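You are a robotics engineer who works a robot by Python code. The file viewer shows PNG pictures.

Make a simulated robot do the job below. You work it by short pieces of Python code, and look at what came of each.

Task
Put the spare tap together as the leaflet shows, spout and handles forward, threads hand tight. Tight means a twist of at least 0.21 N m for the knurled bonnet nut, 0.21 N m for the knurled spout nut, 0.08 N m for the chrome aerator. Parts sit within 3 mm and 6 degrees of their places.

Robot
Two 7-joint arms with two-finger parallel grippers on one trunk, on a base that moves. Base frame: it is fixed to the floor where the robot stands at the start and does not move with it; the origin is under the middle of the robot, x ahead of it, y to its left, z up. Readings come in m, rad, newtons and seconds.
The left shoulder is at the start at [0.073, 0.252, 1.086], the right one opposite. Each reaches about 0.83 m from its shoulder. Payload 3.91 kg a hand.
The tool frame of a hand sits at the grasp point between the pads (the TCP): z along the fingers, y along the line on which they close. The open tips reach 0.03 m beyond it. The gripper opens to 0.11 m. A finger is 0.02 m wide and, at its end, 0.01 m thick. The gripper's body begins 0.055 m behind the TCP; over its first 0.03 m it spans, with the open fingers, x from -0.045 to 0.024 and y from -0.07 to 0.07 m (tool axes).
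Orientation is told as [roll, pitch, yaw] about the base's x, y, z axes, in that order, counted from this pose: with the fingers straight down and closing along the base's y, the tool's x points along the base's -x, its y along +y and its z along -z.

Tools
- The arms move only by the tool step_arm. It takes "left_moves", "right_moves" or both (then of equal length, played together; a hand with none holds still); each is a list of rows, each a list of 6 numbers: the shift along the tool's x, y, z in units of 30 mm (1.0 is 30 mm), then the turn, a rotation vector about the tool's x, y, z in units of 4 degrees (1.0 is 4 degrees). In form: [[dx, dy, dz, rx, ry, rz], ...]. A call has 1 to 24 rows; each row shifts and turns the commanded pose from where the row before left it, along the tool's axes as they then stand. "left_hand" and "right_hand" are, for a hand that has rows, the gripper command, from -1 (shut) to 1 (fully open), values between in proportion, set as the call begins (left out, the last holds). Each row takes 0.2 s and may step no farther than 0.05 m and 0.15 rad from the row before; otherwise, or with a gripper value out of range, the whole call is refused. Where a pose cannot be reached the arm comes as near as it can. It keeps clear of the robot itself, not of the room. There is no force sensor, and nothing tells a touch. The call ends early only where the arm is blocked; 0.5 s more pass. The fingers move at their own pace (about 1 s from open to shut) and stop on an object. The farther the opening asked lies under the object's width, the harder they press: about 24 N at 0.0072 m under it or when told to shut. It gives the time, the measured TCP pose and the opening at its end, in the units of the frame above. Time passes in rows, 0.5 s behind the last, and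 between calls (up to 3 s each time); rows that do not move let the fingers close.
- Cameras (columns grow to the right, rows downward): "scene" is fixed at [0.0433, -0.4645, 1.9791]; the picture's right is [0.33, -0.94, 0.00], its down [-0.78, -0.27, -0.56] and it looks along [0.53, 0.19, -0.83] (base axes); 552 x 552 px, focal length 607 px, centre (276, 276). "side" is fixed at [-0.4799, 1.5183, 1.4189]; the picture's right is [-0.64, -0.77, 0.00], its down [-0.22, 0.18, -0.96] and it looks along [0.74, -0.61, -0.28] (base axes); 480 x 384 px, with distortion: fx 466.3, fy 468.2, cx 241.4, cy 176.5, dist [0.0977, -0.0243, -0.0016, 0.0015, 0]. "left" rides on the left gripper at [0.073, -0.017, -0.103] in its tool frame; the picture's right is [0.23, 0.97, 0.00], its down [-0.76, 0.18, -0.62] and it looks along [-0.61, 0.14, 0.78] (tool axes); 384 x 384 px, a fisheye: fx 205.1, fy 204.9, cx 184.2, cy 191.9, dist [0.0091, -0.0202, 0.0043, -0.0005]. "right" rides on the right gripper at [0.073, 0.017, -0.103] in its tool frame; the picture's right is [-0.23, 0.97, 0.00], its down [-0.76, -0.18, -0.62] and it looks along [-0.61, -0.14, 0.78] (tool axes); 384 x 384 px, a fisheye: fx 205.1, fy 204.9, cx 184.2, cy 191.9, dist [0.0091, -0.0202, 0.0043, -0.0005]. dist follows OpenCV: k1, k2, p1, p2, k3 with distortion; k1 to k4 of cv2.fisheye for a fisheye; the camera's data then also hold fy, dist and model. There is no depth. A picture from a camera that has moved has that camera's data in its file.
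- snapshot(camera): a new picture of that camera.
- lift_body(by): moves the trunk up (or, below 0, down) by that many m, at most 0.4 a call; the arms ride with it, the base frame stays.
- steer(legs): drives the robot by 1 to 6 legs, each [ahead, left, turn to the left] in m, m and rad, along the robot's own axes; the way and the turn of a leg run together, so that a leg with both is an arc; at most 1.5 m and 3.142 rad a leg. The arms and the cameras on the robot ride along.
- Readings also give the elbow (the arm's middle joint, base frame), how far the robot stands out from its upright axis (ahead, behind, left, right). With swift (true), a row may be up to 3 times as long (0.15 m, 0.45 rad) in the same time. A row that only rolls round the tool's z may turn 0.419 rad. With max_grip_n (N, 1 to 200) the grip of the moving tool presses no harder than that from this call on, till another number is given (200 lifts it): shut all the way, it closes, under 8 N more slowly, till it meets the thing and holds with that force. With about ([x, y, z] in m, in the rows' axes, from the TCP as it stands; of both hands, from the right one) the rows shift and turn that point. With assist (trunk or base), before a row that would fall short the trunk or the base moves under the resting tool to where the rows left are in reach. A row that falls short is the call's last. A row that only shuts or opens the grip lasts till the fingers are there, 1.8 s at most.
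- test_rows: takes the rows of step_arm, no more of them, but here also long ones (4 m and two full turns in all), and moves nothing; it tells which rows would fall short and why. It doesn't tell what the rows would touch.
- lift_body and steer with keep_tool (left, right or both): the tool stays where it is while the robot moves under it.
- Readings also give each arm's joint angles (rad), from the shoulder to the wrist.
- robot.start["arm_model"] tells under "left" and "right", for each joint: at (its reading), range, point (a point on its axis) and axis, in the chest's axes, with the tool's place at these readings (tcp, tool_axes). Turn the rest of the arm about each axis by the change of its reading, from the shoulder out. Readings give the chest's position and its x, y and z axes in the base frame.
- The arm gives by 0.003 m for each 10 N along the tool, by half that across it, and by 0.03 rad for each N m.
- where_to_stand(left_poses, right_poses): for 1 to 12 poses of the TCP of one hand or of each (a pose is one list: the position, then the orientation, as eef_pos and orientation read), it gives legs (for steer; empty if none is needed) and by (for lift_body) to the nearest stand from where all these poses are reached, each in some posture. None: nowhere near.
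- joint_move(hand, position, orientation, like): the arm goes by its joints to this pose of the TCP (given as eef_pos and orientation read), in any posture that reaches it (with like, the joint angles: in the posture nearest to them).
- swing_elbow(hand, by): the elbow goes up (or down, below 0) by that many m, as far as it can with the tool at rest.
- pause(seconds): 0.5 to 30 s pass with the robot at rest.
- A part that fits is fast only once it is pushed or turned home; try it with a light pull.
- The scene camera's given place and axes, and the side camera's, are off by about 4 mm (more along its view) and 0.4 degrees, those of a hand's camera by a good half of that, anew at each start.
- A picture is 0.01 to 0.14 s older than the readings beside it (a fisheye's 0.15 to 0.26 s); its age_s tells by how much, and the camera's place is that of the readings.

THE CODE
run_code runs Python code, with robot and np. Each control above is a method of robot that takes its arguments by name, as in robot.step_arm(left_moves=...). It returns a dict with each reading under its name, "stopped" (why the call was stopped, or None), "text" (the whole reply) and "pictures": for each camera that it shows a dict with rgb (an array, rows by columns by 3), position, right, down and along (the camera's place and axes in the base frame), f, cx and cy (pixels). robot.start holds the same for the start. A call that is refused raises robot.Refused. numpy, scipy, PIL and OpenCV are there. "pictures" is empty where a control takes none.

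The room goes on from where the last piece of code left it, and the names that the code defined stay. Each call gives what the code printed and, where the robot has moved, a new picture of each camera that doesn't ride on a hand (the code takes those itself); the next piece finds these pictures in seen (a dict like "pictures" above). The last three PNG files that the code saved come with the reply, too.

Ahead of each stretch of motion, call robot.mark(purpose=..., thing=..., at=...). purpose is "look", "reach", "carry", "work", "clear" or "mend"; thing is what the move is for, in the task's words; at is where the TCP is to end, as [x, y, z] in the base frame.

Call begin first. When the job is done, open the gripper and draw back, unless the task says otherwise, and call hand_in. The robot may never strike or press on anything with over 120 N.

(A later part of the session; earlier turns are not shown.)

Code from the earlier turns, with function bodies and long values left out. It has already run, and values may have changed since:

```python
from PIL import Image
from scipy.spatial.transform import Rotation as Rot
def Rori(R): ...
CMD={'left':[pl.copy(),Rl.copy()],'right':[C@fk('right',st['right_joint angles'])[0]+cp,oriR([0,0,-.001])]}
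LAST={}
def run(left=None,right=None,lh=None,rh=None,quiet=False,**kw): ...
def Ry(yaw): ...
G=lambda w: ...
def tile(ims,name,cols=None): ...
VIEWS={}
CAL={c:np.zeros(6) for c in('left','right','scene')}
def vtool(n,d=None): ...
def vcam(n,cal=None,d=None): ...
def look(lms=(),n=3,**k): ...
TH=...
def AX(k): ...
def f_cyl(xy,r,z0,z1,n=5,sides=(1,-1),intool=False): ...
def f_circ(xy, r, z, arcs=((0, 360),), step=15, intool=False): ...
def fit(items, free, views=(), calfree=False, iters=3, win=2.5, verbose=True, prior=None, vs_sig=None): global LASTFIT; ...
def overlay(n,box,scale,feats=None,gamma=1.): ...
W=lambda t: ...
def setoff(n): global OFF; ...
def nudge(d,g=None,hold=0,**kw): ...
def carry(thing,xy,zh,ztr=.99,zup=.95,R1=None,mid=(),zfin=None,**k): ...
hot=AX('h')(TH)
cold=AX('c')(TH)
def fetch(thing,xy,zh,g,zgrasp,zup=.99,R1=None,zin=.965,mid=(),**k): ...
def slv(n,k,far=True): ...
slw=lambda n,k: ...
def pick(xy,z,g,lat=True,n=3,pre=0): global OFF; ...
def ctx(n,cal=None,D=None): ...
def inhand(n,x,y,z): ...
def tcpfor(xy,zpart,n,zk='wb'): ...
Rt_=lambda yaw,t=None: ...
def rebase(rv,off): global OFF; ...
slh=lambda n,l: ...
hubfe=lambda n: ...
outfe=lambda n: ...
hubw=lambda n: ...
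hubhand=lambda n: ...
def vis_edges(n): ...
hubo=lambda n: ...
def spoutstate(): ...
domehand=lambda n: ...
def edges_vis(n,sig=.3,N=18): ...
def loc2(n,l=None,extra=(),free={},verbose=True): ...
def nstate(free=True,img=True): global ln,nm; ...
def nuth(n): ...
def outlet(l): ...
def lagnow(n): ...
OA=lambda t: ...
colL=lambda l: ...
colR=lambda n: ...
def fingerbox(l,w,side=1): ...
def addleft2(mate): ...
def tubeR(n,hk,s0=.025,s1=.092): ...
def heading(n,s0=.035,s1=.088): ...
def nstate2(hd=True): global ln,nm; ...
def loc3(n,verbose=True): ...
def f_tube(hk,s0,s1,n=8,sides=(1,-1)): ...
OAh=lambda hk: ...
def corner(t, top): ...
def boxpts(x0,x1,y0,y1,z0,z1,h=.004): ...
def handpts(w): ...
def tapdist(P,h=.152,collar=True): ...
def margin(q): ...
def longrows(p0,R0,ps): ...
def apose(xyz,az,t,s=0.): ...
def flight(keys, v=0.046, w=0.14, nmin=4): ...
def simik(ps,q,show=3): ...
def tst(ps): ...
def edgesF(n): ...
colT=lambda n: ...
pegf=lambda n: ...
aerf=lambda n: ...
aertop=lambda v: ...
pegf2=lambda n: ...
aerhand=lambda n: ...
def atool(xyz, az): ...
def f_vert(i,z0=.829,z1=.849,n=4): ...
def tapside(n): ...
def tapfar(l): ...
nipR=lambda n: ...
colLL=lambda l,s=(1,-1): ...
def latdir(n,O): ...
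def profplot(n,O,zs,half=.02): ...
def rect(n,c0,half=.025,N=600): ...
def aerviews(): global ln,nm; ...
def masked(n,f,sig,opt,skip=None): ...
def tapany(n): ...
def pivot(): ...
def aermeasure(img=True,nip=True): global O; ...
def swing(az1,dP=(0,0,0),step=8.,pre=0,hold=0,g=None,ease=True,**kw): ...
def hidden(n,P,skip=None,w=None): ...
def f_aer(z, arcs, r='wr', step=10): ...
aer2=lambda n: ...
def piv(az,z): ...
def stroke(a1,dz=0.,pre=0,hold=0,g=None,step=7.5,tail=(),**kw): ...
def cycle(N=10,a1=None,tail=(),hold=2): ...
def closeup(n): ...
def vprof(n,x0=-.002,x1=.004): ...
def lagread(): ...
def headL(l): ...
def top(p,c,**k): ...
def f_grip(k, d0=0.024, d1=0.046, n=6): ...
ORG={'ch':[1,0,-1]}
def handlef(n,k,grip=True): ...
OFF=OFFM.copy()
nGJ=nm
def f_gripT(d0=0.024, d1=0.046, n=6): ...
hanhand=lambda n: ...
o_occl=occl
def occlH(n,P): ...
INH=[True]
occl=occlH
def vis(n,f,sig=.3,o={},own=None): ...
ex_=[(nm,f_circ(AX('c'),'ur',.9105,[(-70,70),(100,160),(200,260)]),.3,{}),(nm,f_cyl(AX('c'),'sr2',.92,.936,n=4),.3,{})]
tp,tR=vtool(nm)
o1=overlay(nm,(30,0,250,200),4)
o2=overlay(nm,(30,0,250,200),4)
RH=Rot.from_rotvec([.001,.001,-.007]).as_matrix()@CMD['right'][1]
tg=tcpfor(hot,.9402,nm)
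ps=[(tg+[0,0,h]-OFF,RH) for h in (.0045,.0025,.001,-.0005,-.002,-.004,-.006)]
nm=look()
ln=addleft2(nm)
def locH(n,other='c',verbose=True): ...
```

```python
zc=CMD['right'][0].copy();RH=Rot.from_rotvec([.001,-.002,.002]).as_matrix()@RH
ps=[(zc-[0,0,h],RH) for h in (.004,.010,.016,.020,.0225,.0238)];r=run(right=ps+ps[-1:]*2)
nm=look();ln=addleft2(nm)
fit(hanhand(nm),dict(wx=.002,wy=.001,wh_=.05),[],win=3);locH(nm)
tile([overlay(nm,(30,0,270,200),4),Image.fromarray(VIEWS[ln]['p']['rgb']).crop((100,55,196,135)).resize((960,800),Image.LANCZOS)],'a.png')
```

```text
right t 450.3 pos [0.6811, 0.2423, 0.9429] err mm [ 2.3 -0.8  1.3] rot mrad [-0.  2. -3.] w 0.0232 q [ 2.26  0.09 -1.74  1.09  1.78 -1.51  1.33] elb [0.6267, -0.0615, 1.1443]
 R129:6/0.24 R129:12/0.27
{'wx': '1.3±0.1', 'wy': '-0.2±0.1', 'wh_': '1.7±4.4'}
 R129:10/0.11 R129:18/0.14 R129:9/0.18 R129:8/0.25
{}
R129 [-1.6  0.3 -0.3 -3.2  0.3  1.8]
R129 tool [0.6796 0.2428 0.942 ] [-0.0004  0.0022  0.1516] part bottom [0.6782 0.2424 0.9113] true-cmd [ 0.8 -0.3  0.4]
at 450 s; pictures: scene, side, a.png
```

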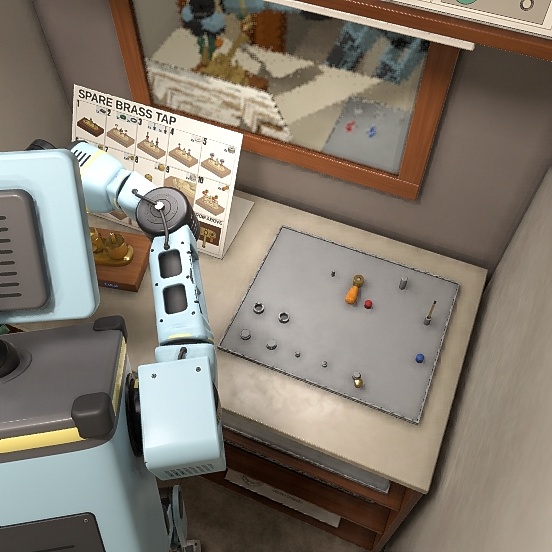

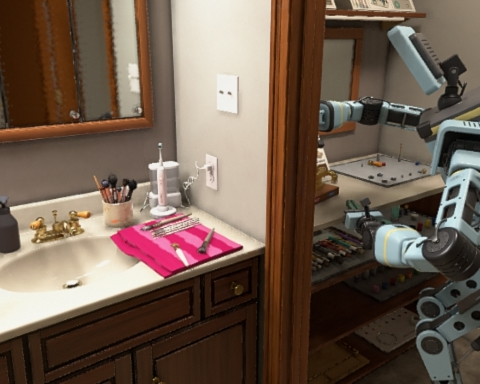

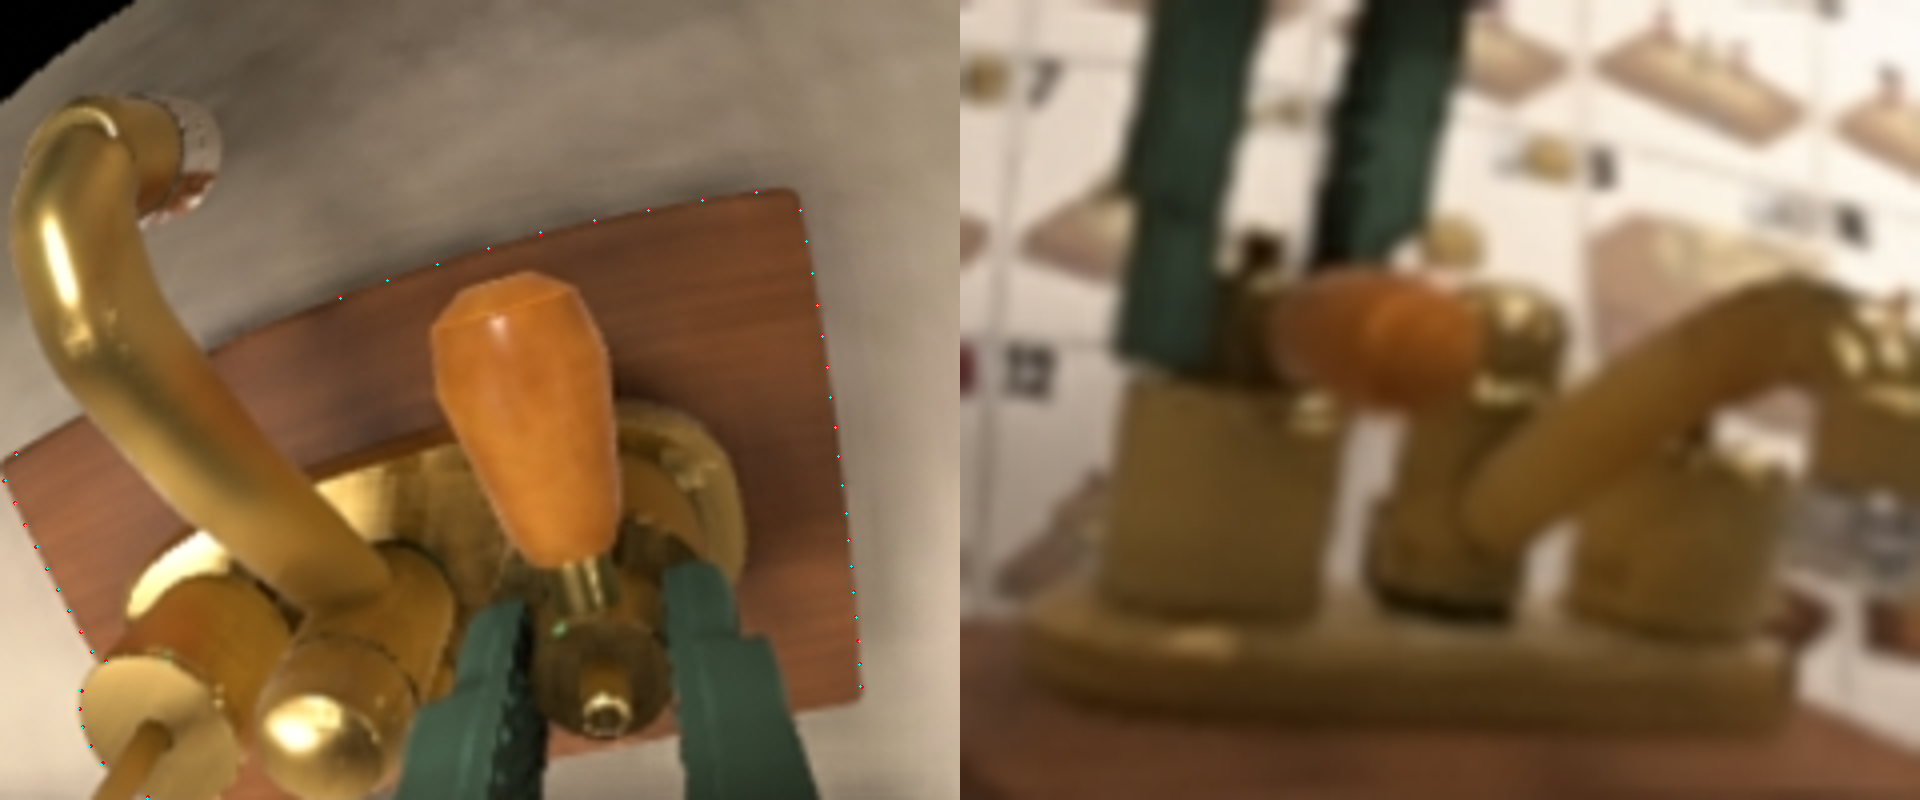

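```python
robot.mark(purpose='work',thing='first handle',at=[float(hot[0]),float(hot[1]),.941])
nb=nm;lb=ln
zc=CMD['right'][0].copy()
ps=[(zc-[0,0,h],RH) for h in (.002,.004)];r=run(right=ps+ps[-1:]*2)
nm=look();ln=addleft2(nm)
fit(hanhand(nm),dict(wx=.002,wy=.001,wh_=.05),[],win=3);locH(nm)
tile([Image.fromarray(VIEWS[n]['p']['rgb']).crop((145,130,225,200)).resize((800,700),Image.BICUBIC) for n in (nb,nm)]+[Image.fromarray(VIEWS[n]['p']['rgb']).crop((108,70,156,112)).resize((800,700),Image.BICUBIC) for n in (lb,ln)],'a.png',2)
```

```text
right t 451.2 pos [0.6811, 0.2422, 0.9429] err mm [ 2.3 -0.9  5.3] rot mrad [ 2.  3. -5.] w 0.0232 q [ 2.26  0.09 -1.73  1.09  1.78 -1.51  1.33] elb [0.6221, -0.0601, 1.1459]
 R130:5/0.24 R130:12/0.21
{'wx': '1.2±0.1', 'wy': '-0.1±0.1', 'wh_': '0.6±4.1'}
 R130:10/0.19 R130:18/0.18 R130:9/0.19 R130:8/0.34
{}
R130 [-1.6  0.2 -0.2 -3.4  0.6  1.8]
R130 tool [0.6796 0.2427 0.942 ] [0.0011 0.0027 0.1502] part bottom [0.6784 0.2424 0.9113] true-cmd [ 0.8 -0.4  4.4]
at 451 s; pictures: scene, side, a.png
```

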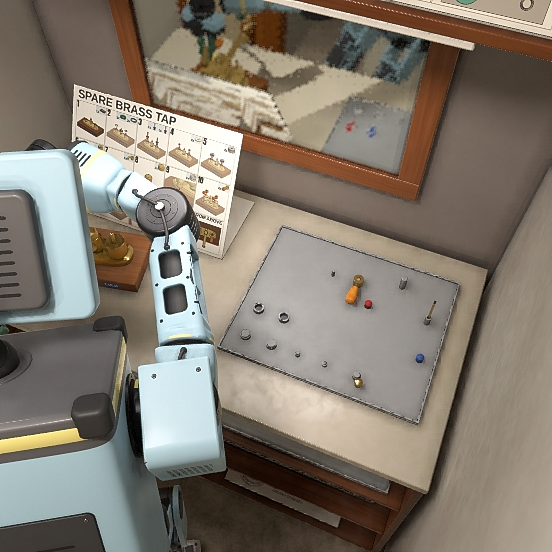

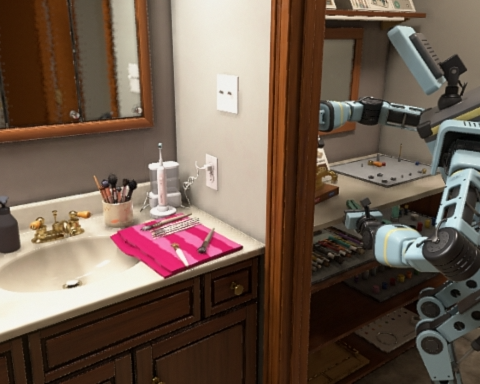

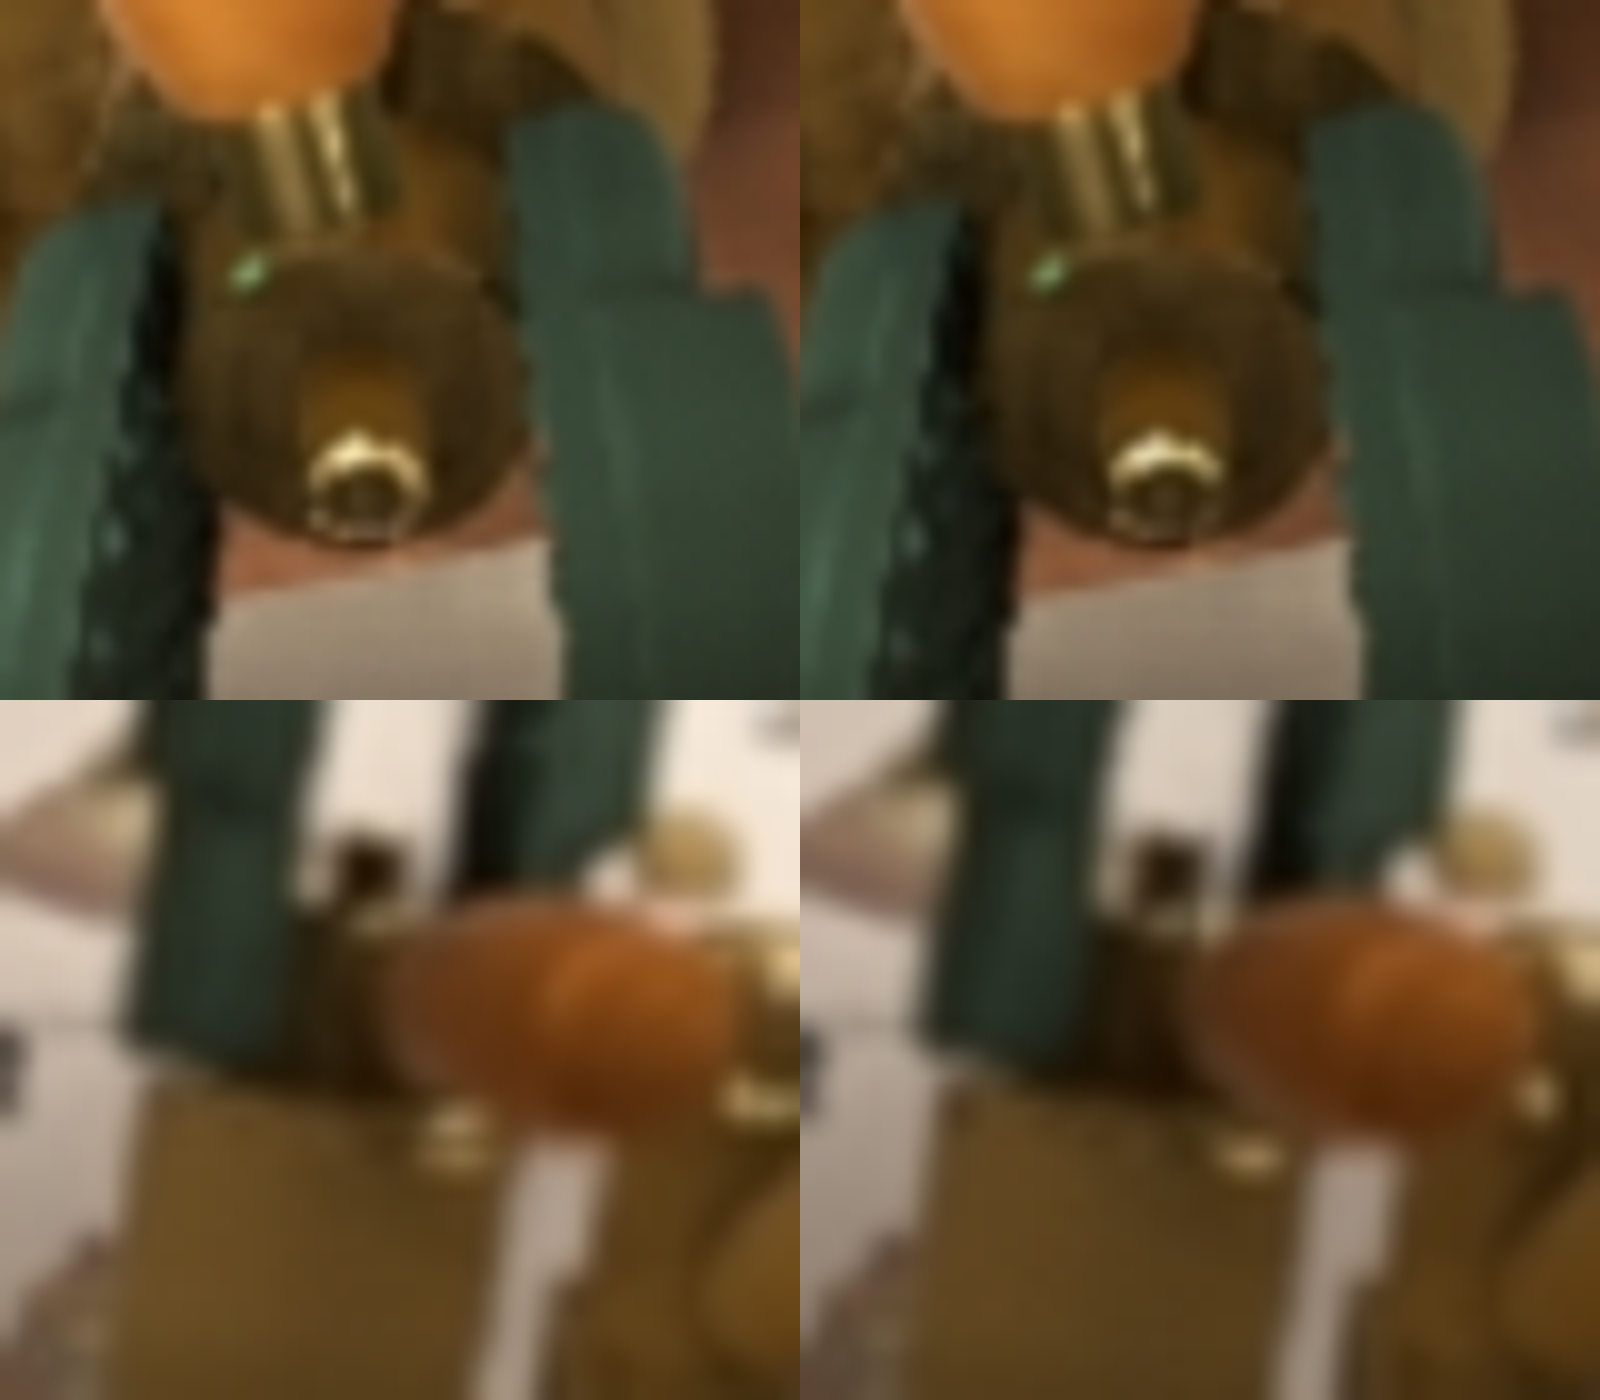

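```python
zp=CMD['right'][0].copy()
ps=[(zp+[0,0,h],RH) for h in (.004,.007)];r=run(right=ps+ps[-1:]*2)
nm=look();ln=addleft2(nm);locH(nm)
tile([Image.fromarray(VIEWS[n]['p']['rgb']).crop((145,130,225,200)).resize((800,700),Image.BICUBIC) for n in (nb,nm)]+[Image.fromarray(VIEWS[n]['p']['rgb']).crop((108,70,156,112)).resize((800,700),Image.BICUBIC) for n in (lb,ln)],'a.png',2)
```

```text
right t 452.1 pos [0.6806, 0.2423, 0.9456] err mm [ 1.8 -0.8  1. ] rot mrad [ 0.  0. -3.] w 0.0232 q [ 2.26  0.09 -1.73  1.09  1.78 -1.52  1.33] elb [0.6212, -0.0609, 1.1469]
 R131:10/0.15 R131:18/0.18 R131:9/0.11 R131:9/0.22
{}
R131 [-1.2  1.   0.3 -2.4  0.6  2.3]
R131 tool [0.6795 0.2429 0.9448] [-0.0008  0.0008  0.1522] part bottom [0.6784 0.2425 0.9141] true-cmd [ 0.7 -0.2  0.2]
at 452 s; pictures: scene, side, a.png
```

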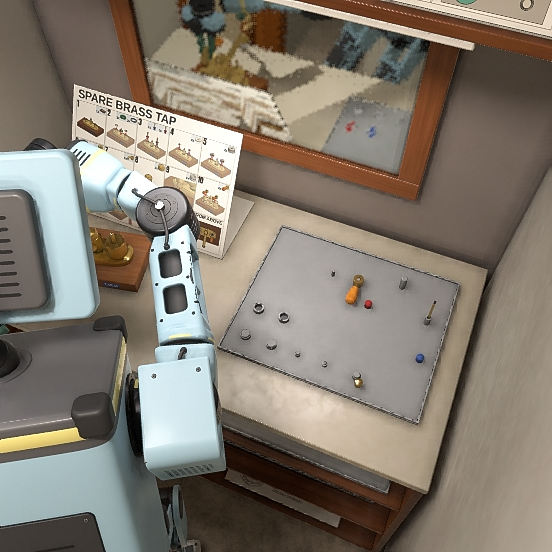

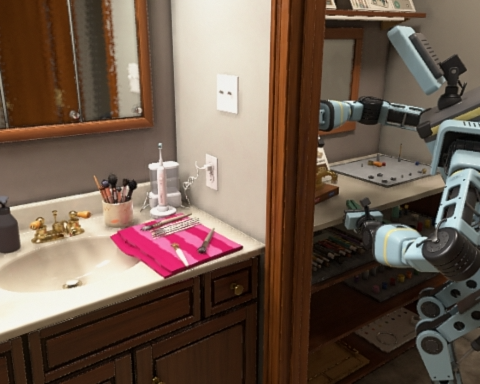

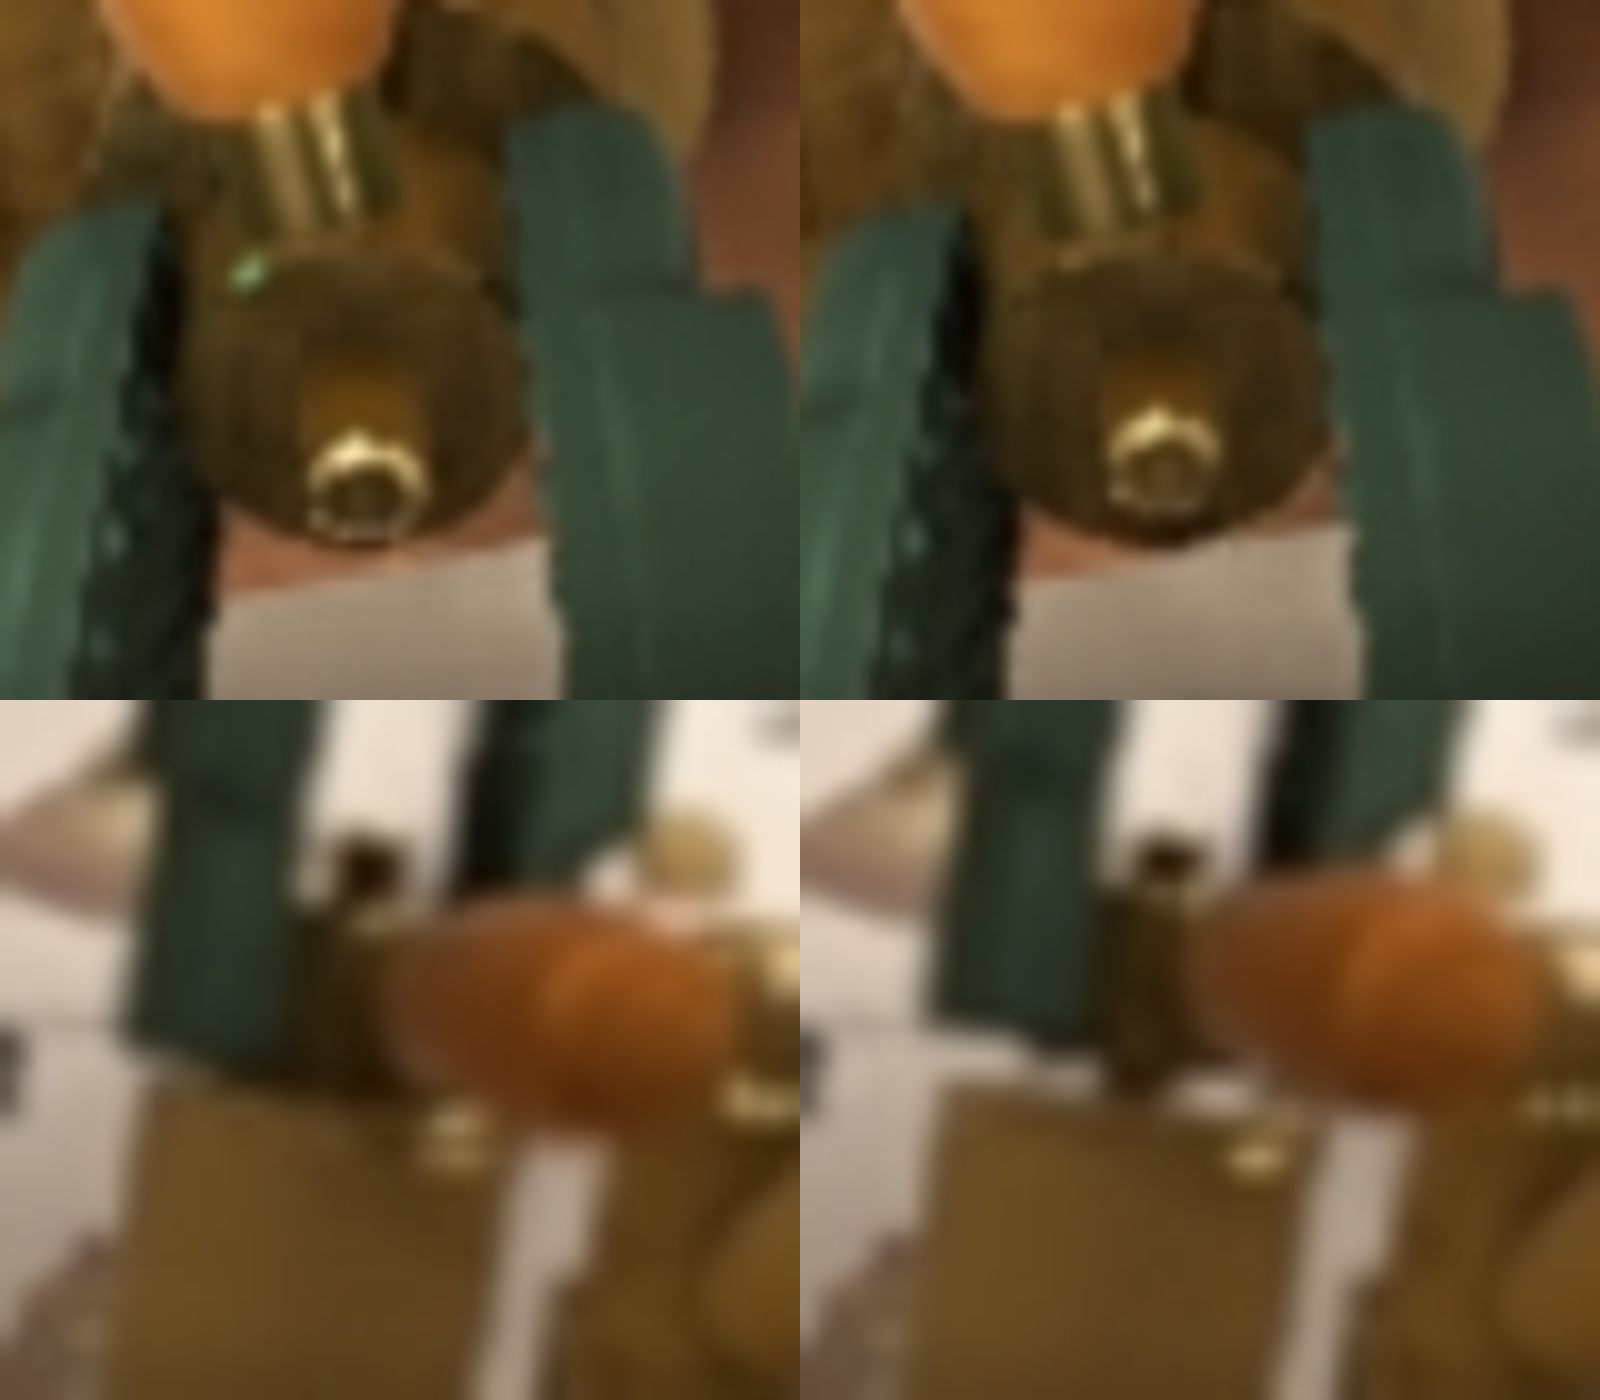

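```python
ps=[(CMD['right'][0]-[0,0,h],RH) for h in (.002,.0032)];r=run(right=ps+ps[-1:])
OFF=np.array([.0008,-.0003,.0003]);OFFT=OFF.copy();OFFM=np.array([-.0003,-.0005,0.])
INH[0]=False
K=np.array([TH['Kx'],TH['Ky']])+[.0006,-.0002]
r=fetch('second handle',K,.893,G(.036),.8595,zup=1.0,R1=Ry(-.058),zin=.96,mid=[[.765,-.14,1.0]],hold=3,rspan=(.15,.85))
nm=look();ln=addleft2(nm)
for w in (5,2.5): fit(handlef(nm,'K'),dict(Kx=.003,Ky=.003,Kh=.05),[],win=w,verbose=w<3)
tile([overlay(nm,(30,0,330,250),3),Image.fromarray(VIEWS[ln]['p']['rgb']).crop((100,55,190,130)).resize((900,750),Image.LANCZOS)],'a.png')
```

```text
right t 452.8 pos [0.68, 0.2421, 0.9424] err mm [ 1.2 -1.   1. ] rot mrad [ 0.  0. -3.] w 0.0232 q [ 2.26  0.09 -1.73  1.09  1.78 -1.52  1.33] elb [0.625, -0.0612, 1.1427]
right t 458.0 pos [0.8176, -0.3918, 0.8943] err mm [-0.8 -1.6  1.3] rot mrad [-3.  0. -4.] w 0.0364 q [ 2.18  1.54 -1.7   1.48  1.57 -1.53  0.49] elb [0.5255, -0.4955, 1.0959]
right t 458.3 pos [0.8176, -0.3918, 0.8944] err mm [-0.8 -1.6  1.4] rot mrad [-2.  0. -4.] w 0.0364 q [ 2.18  1.54 -1.7   1.48  1.57 -1.53  0.49] elb [0.5255, -0.4955, 1.0959]
 R132:12/0.17 R132:8/0.30 R132:12/0.13
{'Kx': '818.1±0.1', 'Ky': '-391.7±0.1', 'Kh': '-69.3±3.0'}
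at 458 s; pictures: scene, side, a.png
```

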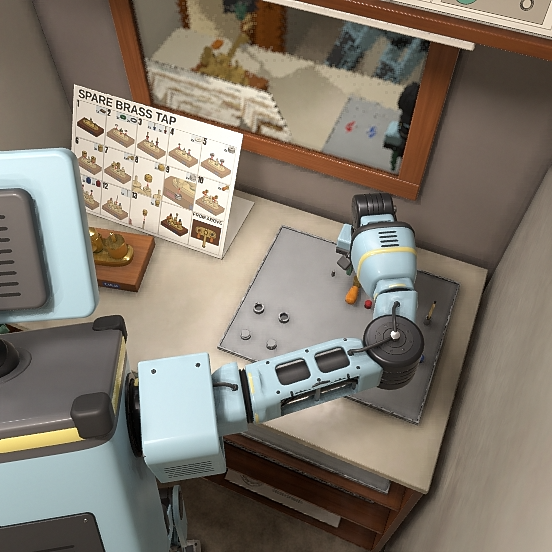

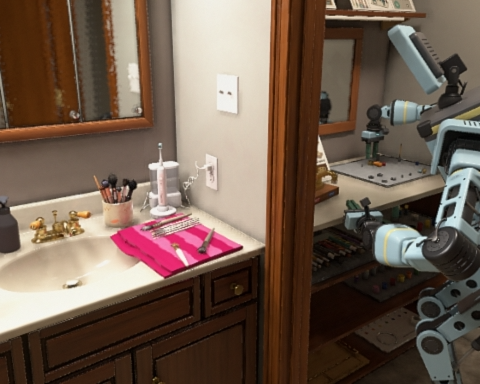

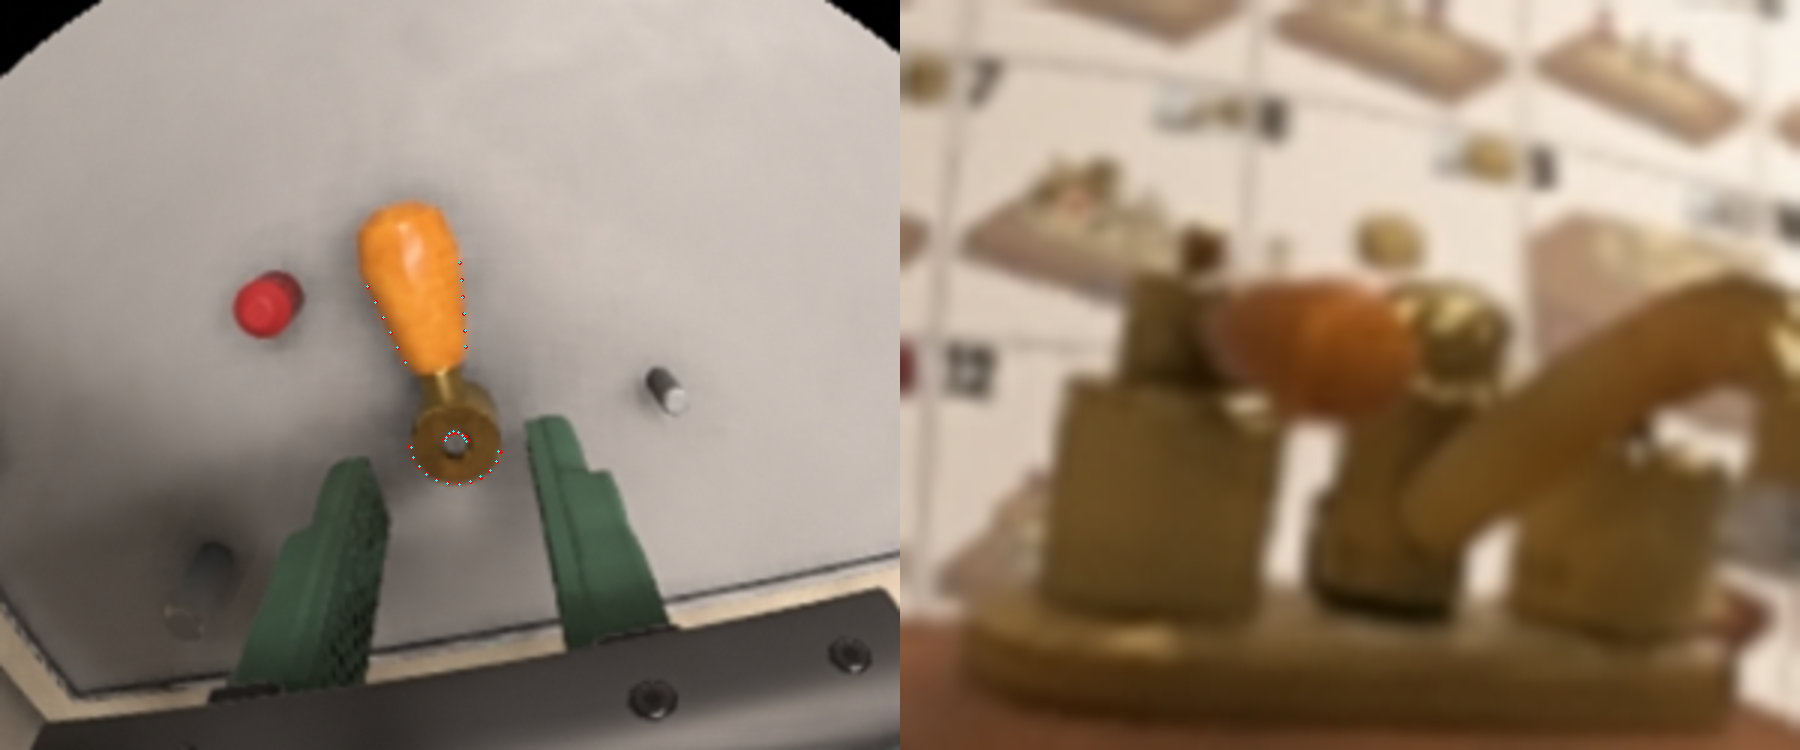

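```python
K=np.array([TH['Kx'],TH['Ky']]);nK=nm
r=pick(K+[-.0003,.0002],.8597,None,n=3)
r=nudge([0,0,0],g=-1,hold=1,max_grip_n=22)
nm=look();nGK=nm
tp,tR=vtool(nm);TH.update(wx=.0005,wy=0,wt=tp[2]-.8461,wb=tp[2]-.8275,wh_=0.);print(tp,TH['wt'],TH['wb'])
fit(hanhand(nm),dict(wx=.002,wy=.001,wh_=.05),[],win=3)
o1=overlay(nm,(120,50,240,200),6);o2=overlay(nm,(120,50,240,200),6,feats=[f_circ(W,'wr','wt',intool=True),f_circ(W,'wi','wt',step=30,intool=True)],gamma=.7)
tile([o1,o2],'a.png')
```

```text
right t 459.6 pos [0.8179, -0.3912, 0.8604] err mm [-0.8 -1.2  1.4] rot mrad [-2.  0. -4.] w 0.0364 q [ 2.14  1.54 -1.73  1.47  1.58 -1.45  0.49] elb [0.5301, -0.4934, 1.0873]
right t 460.4 pos [0.8179, -0.3913, 0.8605] err mm [-0.8 -1.3  1.5] rot mrad [-2.  0. -4.] w 0.0234 q [ 2.14  1.54 -1.73  1.47  1.58 -1.45  0.49] elb [0.5301, -0.4934, 1.0873]
[ 0.8184 -0.3915  0.8595] 0.013449385948236303 0.03204938594823625
 R133:6/0.06 R133:12/0.18
{'wx': '-0.3±0.1', 'wy': '-0.3±0.2', 'wh_': '0.8±4.7'}
at 460 s; pictures: scene, side, a.png
```

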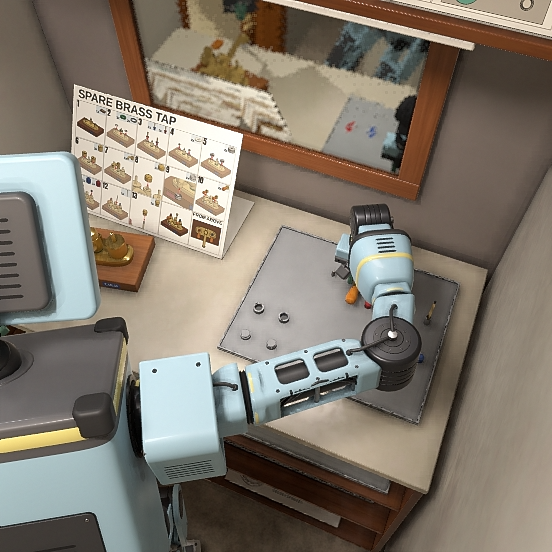

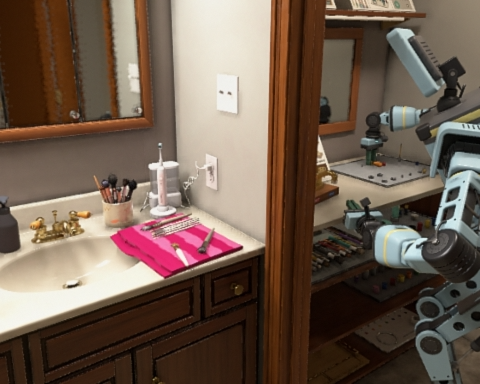

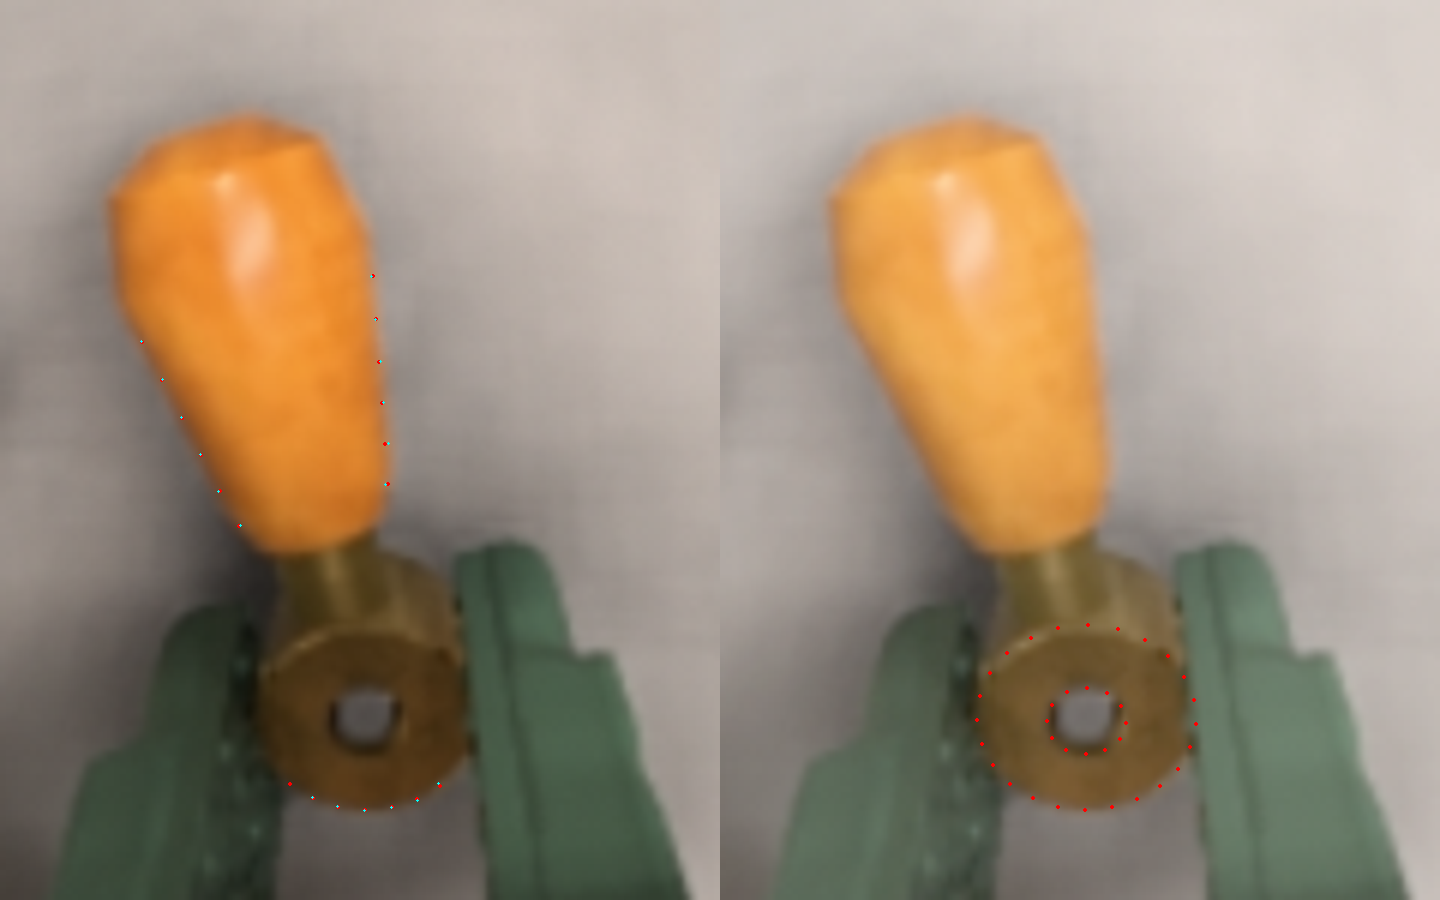

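```python
RH=Ry(.154);INH[0]=True
tH=np.r_[cold,0]-RH@[TH['wx'],TH['wy'],0]
OFFT=np.array([.001,-.0004,0.])
r=carry('second handle',tH[:2],.9402+TH['wb']+.005,ztr=1.005,zup=.95,R1=RH,mid=[[.765,-.16,1.005]],zfin=.943,hold=3,rspan=(.15,.85))
nm=look();ln=addleft2(nm)
fit(hanhand(nm),dict(wx=.002,wy=.001,wh_=.05),[],win=3)
# the hot handle hides part of the block now
def occlH(n,P):
    if o_occl(n,P): return True
    o=vcam(n)['position'];tp,tR=vtool(n);t=np.linspace(.05,.97,120)[:,None];X=o+(np.array(P)-o)*t;L_=(X-tp)@tR
    if INH[0] and ((L_[:,0]>-.014)&(L_[:,0]<.064)&(np.hypot(L_[:,1],L_[:,2]-.02)<.0145)).any(): return True
    for c_ in HON:
        u=-(X[:,:2]-c_)@[np.cos(.152),np.sin(.152)];v=(X[:,:2]-c_)@[-np.sin(.152),np.cos(.152)]
        if ((u>-.014)&(u<.064)&(np.hypot(v,X[:,2]-.923)<.0145)).any(): return True
    return False
HON=[hot];occl=occlH
locH(nm,'h')
tile([overlay(nm,(60,0,360,250),3),Image.fromarray(VIEWS[ln]['p']['rgb']).crop((100,50,196,130)).resize((900,750),Image.LANCZOS)],'a.png')
```

```text
right t 464.5 pos [0.6946, 0.1405, 0.9776] err mm [ 1.1 -1.2  0.4] rot mrad [ 1.  2. -0.] w 0.0234 q [ 2.24  0.42 -1.56  1.47  1.7  -1.66  1.4 ] elb [0.6581, -0.1666, 1.1384]
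 R134:7/0.06 R134:12/0.22
{'wx': '-0.4±0.1', 'wy': '-0.1±0.1', 'wh_': '-4.6±4.0'}
 R134:13/0.17 R134:2/0.19 R134:4/0.12 R134:13/0.20 R134:19/0.51
{}
R134 [ 0.1 -0.1  0.4  3.4  0.4  0.6]
R134 tool [0.6943 0.1402 0.9772] [0.0041 0.0024 0.1549] part bottom [0.6946 0.1403 0.9451] true-cmd [ 0.8 -1.5 -0.1]
at 465 s; pictures: scene, side, a.png
```

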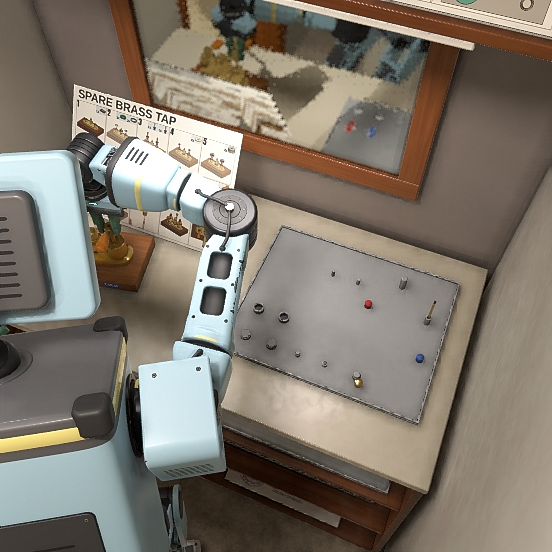

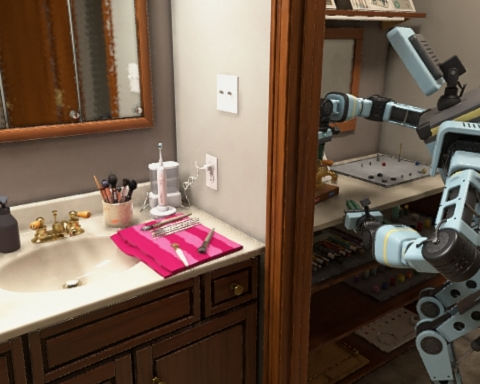

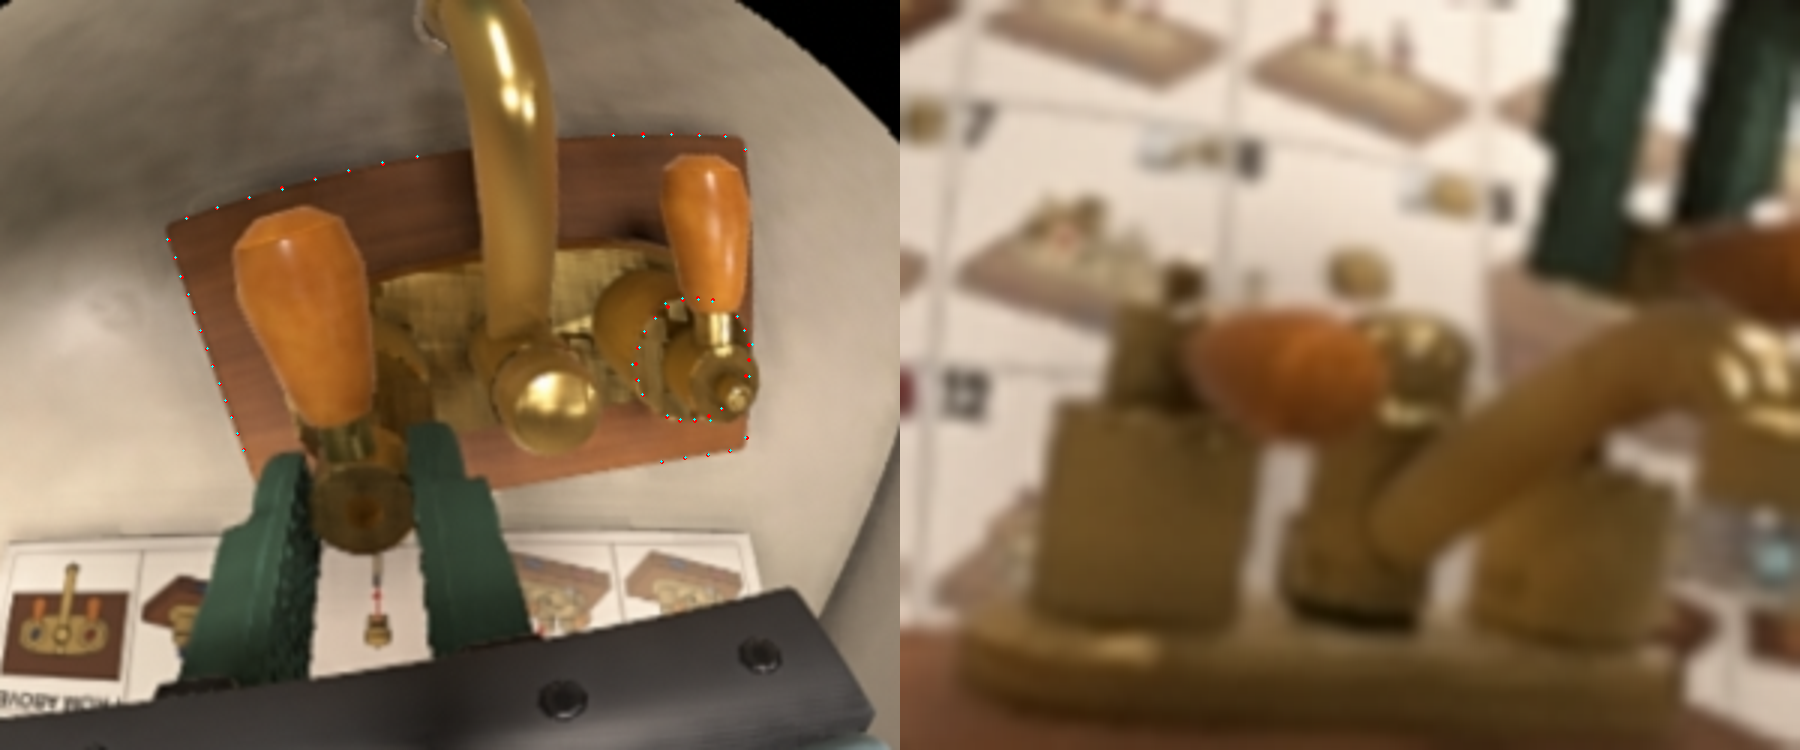

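```python
def locH(n,verbose=True,ex_=()):
    VIEWS[n]['loose']=[.002]*3+[.0015]*3
    for w in (4,2.5): fit(edges_vis(n)+list(ex_),{},[n],win=w,verbose=verbose and w<3)
    tp,tR=vtool(n);hb=inhand(n,TH['wx'],TH['wy'],TH['wb']);print(n,'tool',np.round(tp,4),np.round(Rori(tR),4),'part bottom',np.round(hb,4),'true-cmd',np.round((tp-CMD['right'][0])*1000,1));return tp,tR
locH(nm);print(cold,TH['Sx'],TH['Sy'])
def handleon(n,c_,verbose=False):
    sv_={k:TH[k] for k in ('gz0','gs')};TH.update(Tx=c_[0],Ty=c_[1],Th=.152,gz0=.9238,gs=-.01)
    for w in (4,2.5): fit([(n,f_grip('T'),.3,ORG)],dict(Th=.05),[],win=w,verbose=verbose and w<3)
    TH.update(sv_);return round(TH['Th'],4)
print('hot handle',handleon(nm,hot,True));TH['ahh']=.0197;print('spout',heading(nm))
```

```text
R134:13/0.25 R134:2/0.19 R134:4/0.10 R134:13/0.16
{}
R134 [-0.1  0.7  1.   0.3 -0.3  1. ]
R134 tool [0.6941 0.1409 0.9778] [0.0009 0.0022 0.1554] part bottom [0.6945 0.1409 0.9457] true-cmd [ 0.6 -0.7  0.5]
[0.6949 0.1411] 0.6947606201494962 0.14071649360174457
 R134:12/0.54
{'Th': '155.6±3.6'}
hot handle 0.1556
spout 0.1664
at 465 s; pictures: none, as the robot has not moved
```

```python
setoff(nm);RH=Rot.from_rotvec([0,-.001,-.005]).as_matrix()@CMD['right'][1]
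tg=tcpfor([.6948,.1410],.9402,nm);e0=LAST['right_eef_pos'][2]-CMD['right'][0][2]
ps=[(tg+[0,0,h]-OFF,RH) for h in (.003,.001,-.001,-.003,-.006)];r=run(right=ps)
e1=r['right_eef_pos'][2]-CMD['right'][0][2];print('give',round((e1-e0)*1000,1))
if e1-e0<.0012:
    ps=[(tg+[0,0,h]-OFF,RH) for h in (-.011,-.017,-.023,-.027,-.0295,-.031)];r=run(right=ps+ps[-1:]*2)
nm=look();ln=addleft2(nm)
fit(hanhand(nm),dict(wx=.002,wy=.001,wh_=.05),[],win=3);locH(nm)
tile([overlay(nm,(60,0,360,250),3),Image.fromarray(VIEWS[ln]['p']['rgb']).crop((130,55,226,135)).resize((900,750),Image.LANCZOS)],'a.png')
```

```text
right t 465.9 pos [0.6949, 0.1415, 0.9657] err mm [ 1.  -0.3 -0. ] rot mrad [-0.  2. -3.] w 0.0234 q [ 2.22  0.42 -1.56  1.48  1.68 -1.64  1.42] elb [0.6603, -0.1637, 1.1335]
give -0.4
right t 467.5 pos [0.6955, 0.1414, 0.9417] err mm [ 1.6 -0.4  1. ] rot mrad [-0.  2. -3.] w 0.0234 q [ 2.24  0.42 -1.61  1.49  1.69 -1.59  1.42] elb [0.6618, -0.1675, 1.1245]
 R135:7/0.19 R135:10/0.68
{'wx': '-0.5±0.1', 'wy': '-0.2±0.2', 'wh_': '-0.7±4.4'}
 R135:12/0.14 R135:12/0.19
{}
R135 [-0.5 -0.6  0.2 -0.1  0.2  2.4]
R135 tool [0.6947 0.1409 0.9418] [0.0004 0.0024 0.1478] part bottom [0.6951 0.1408 0.9097] true-cmd [ 0.9 -0.9  1. ]
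at 468 s; pictures: scene, side, a.png
```

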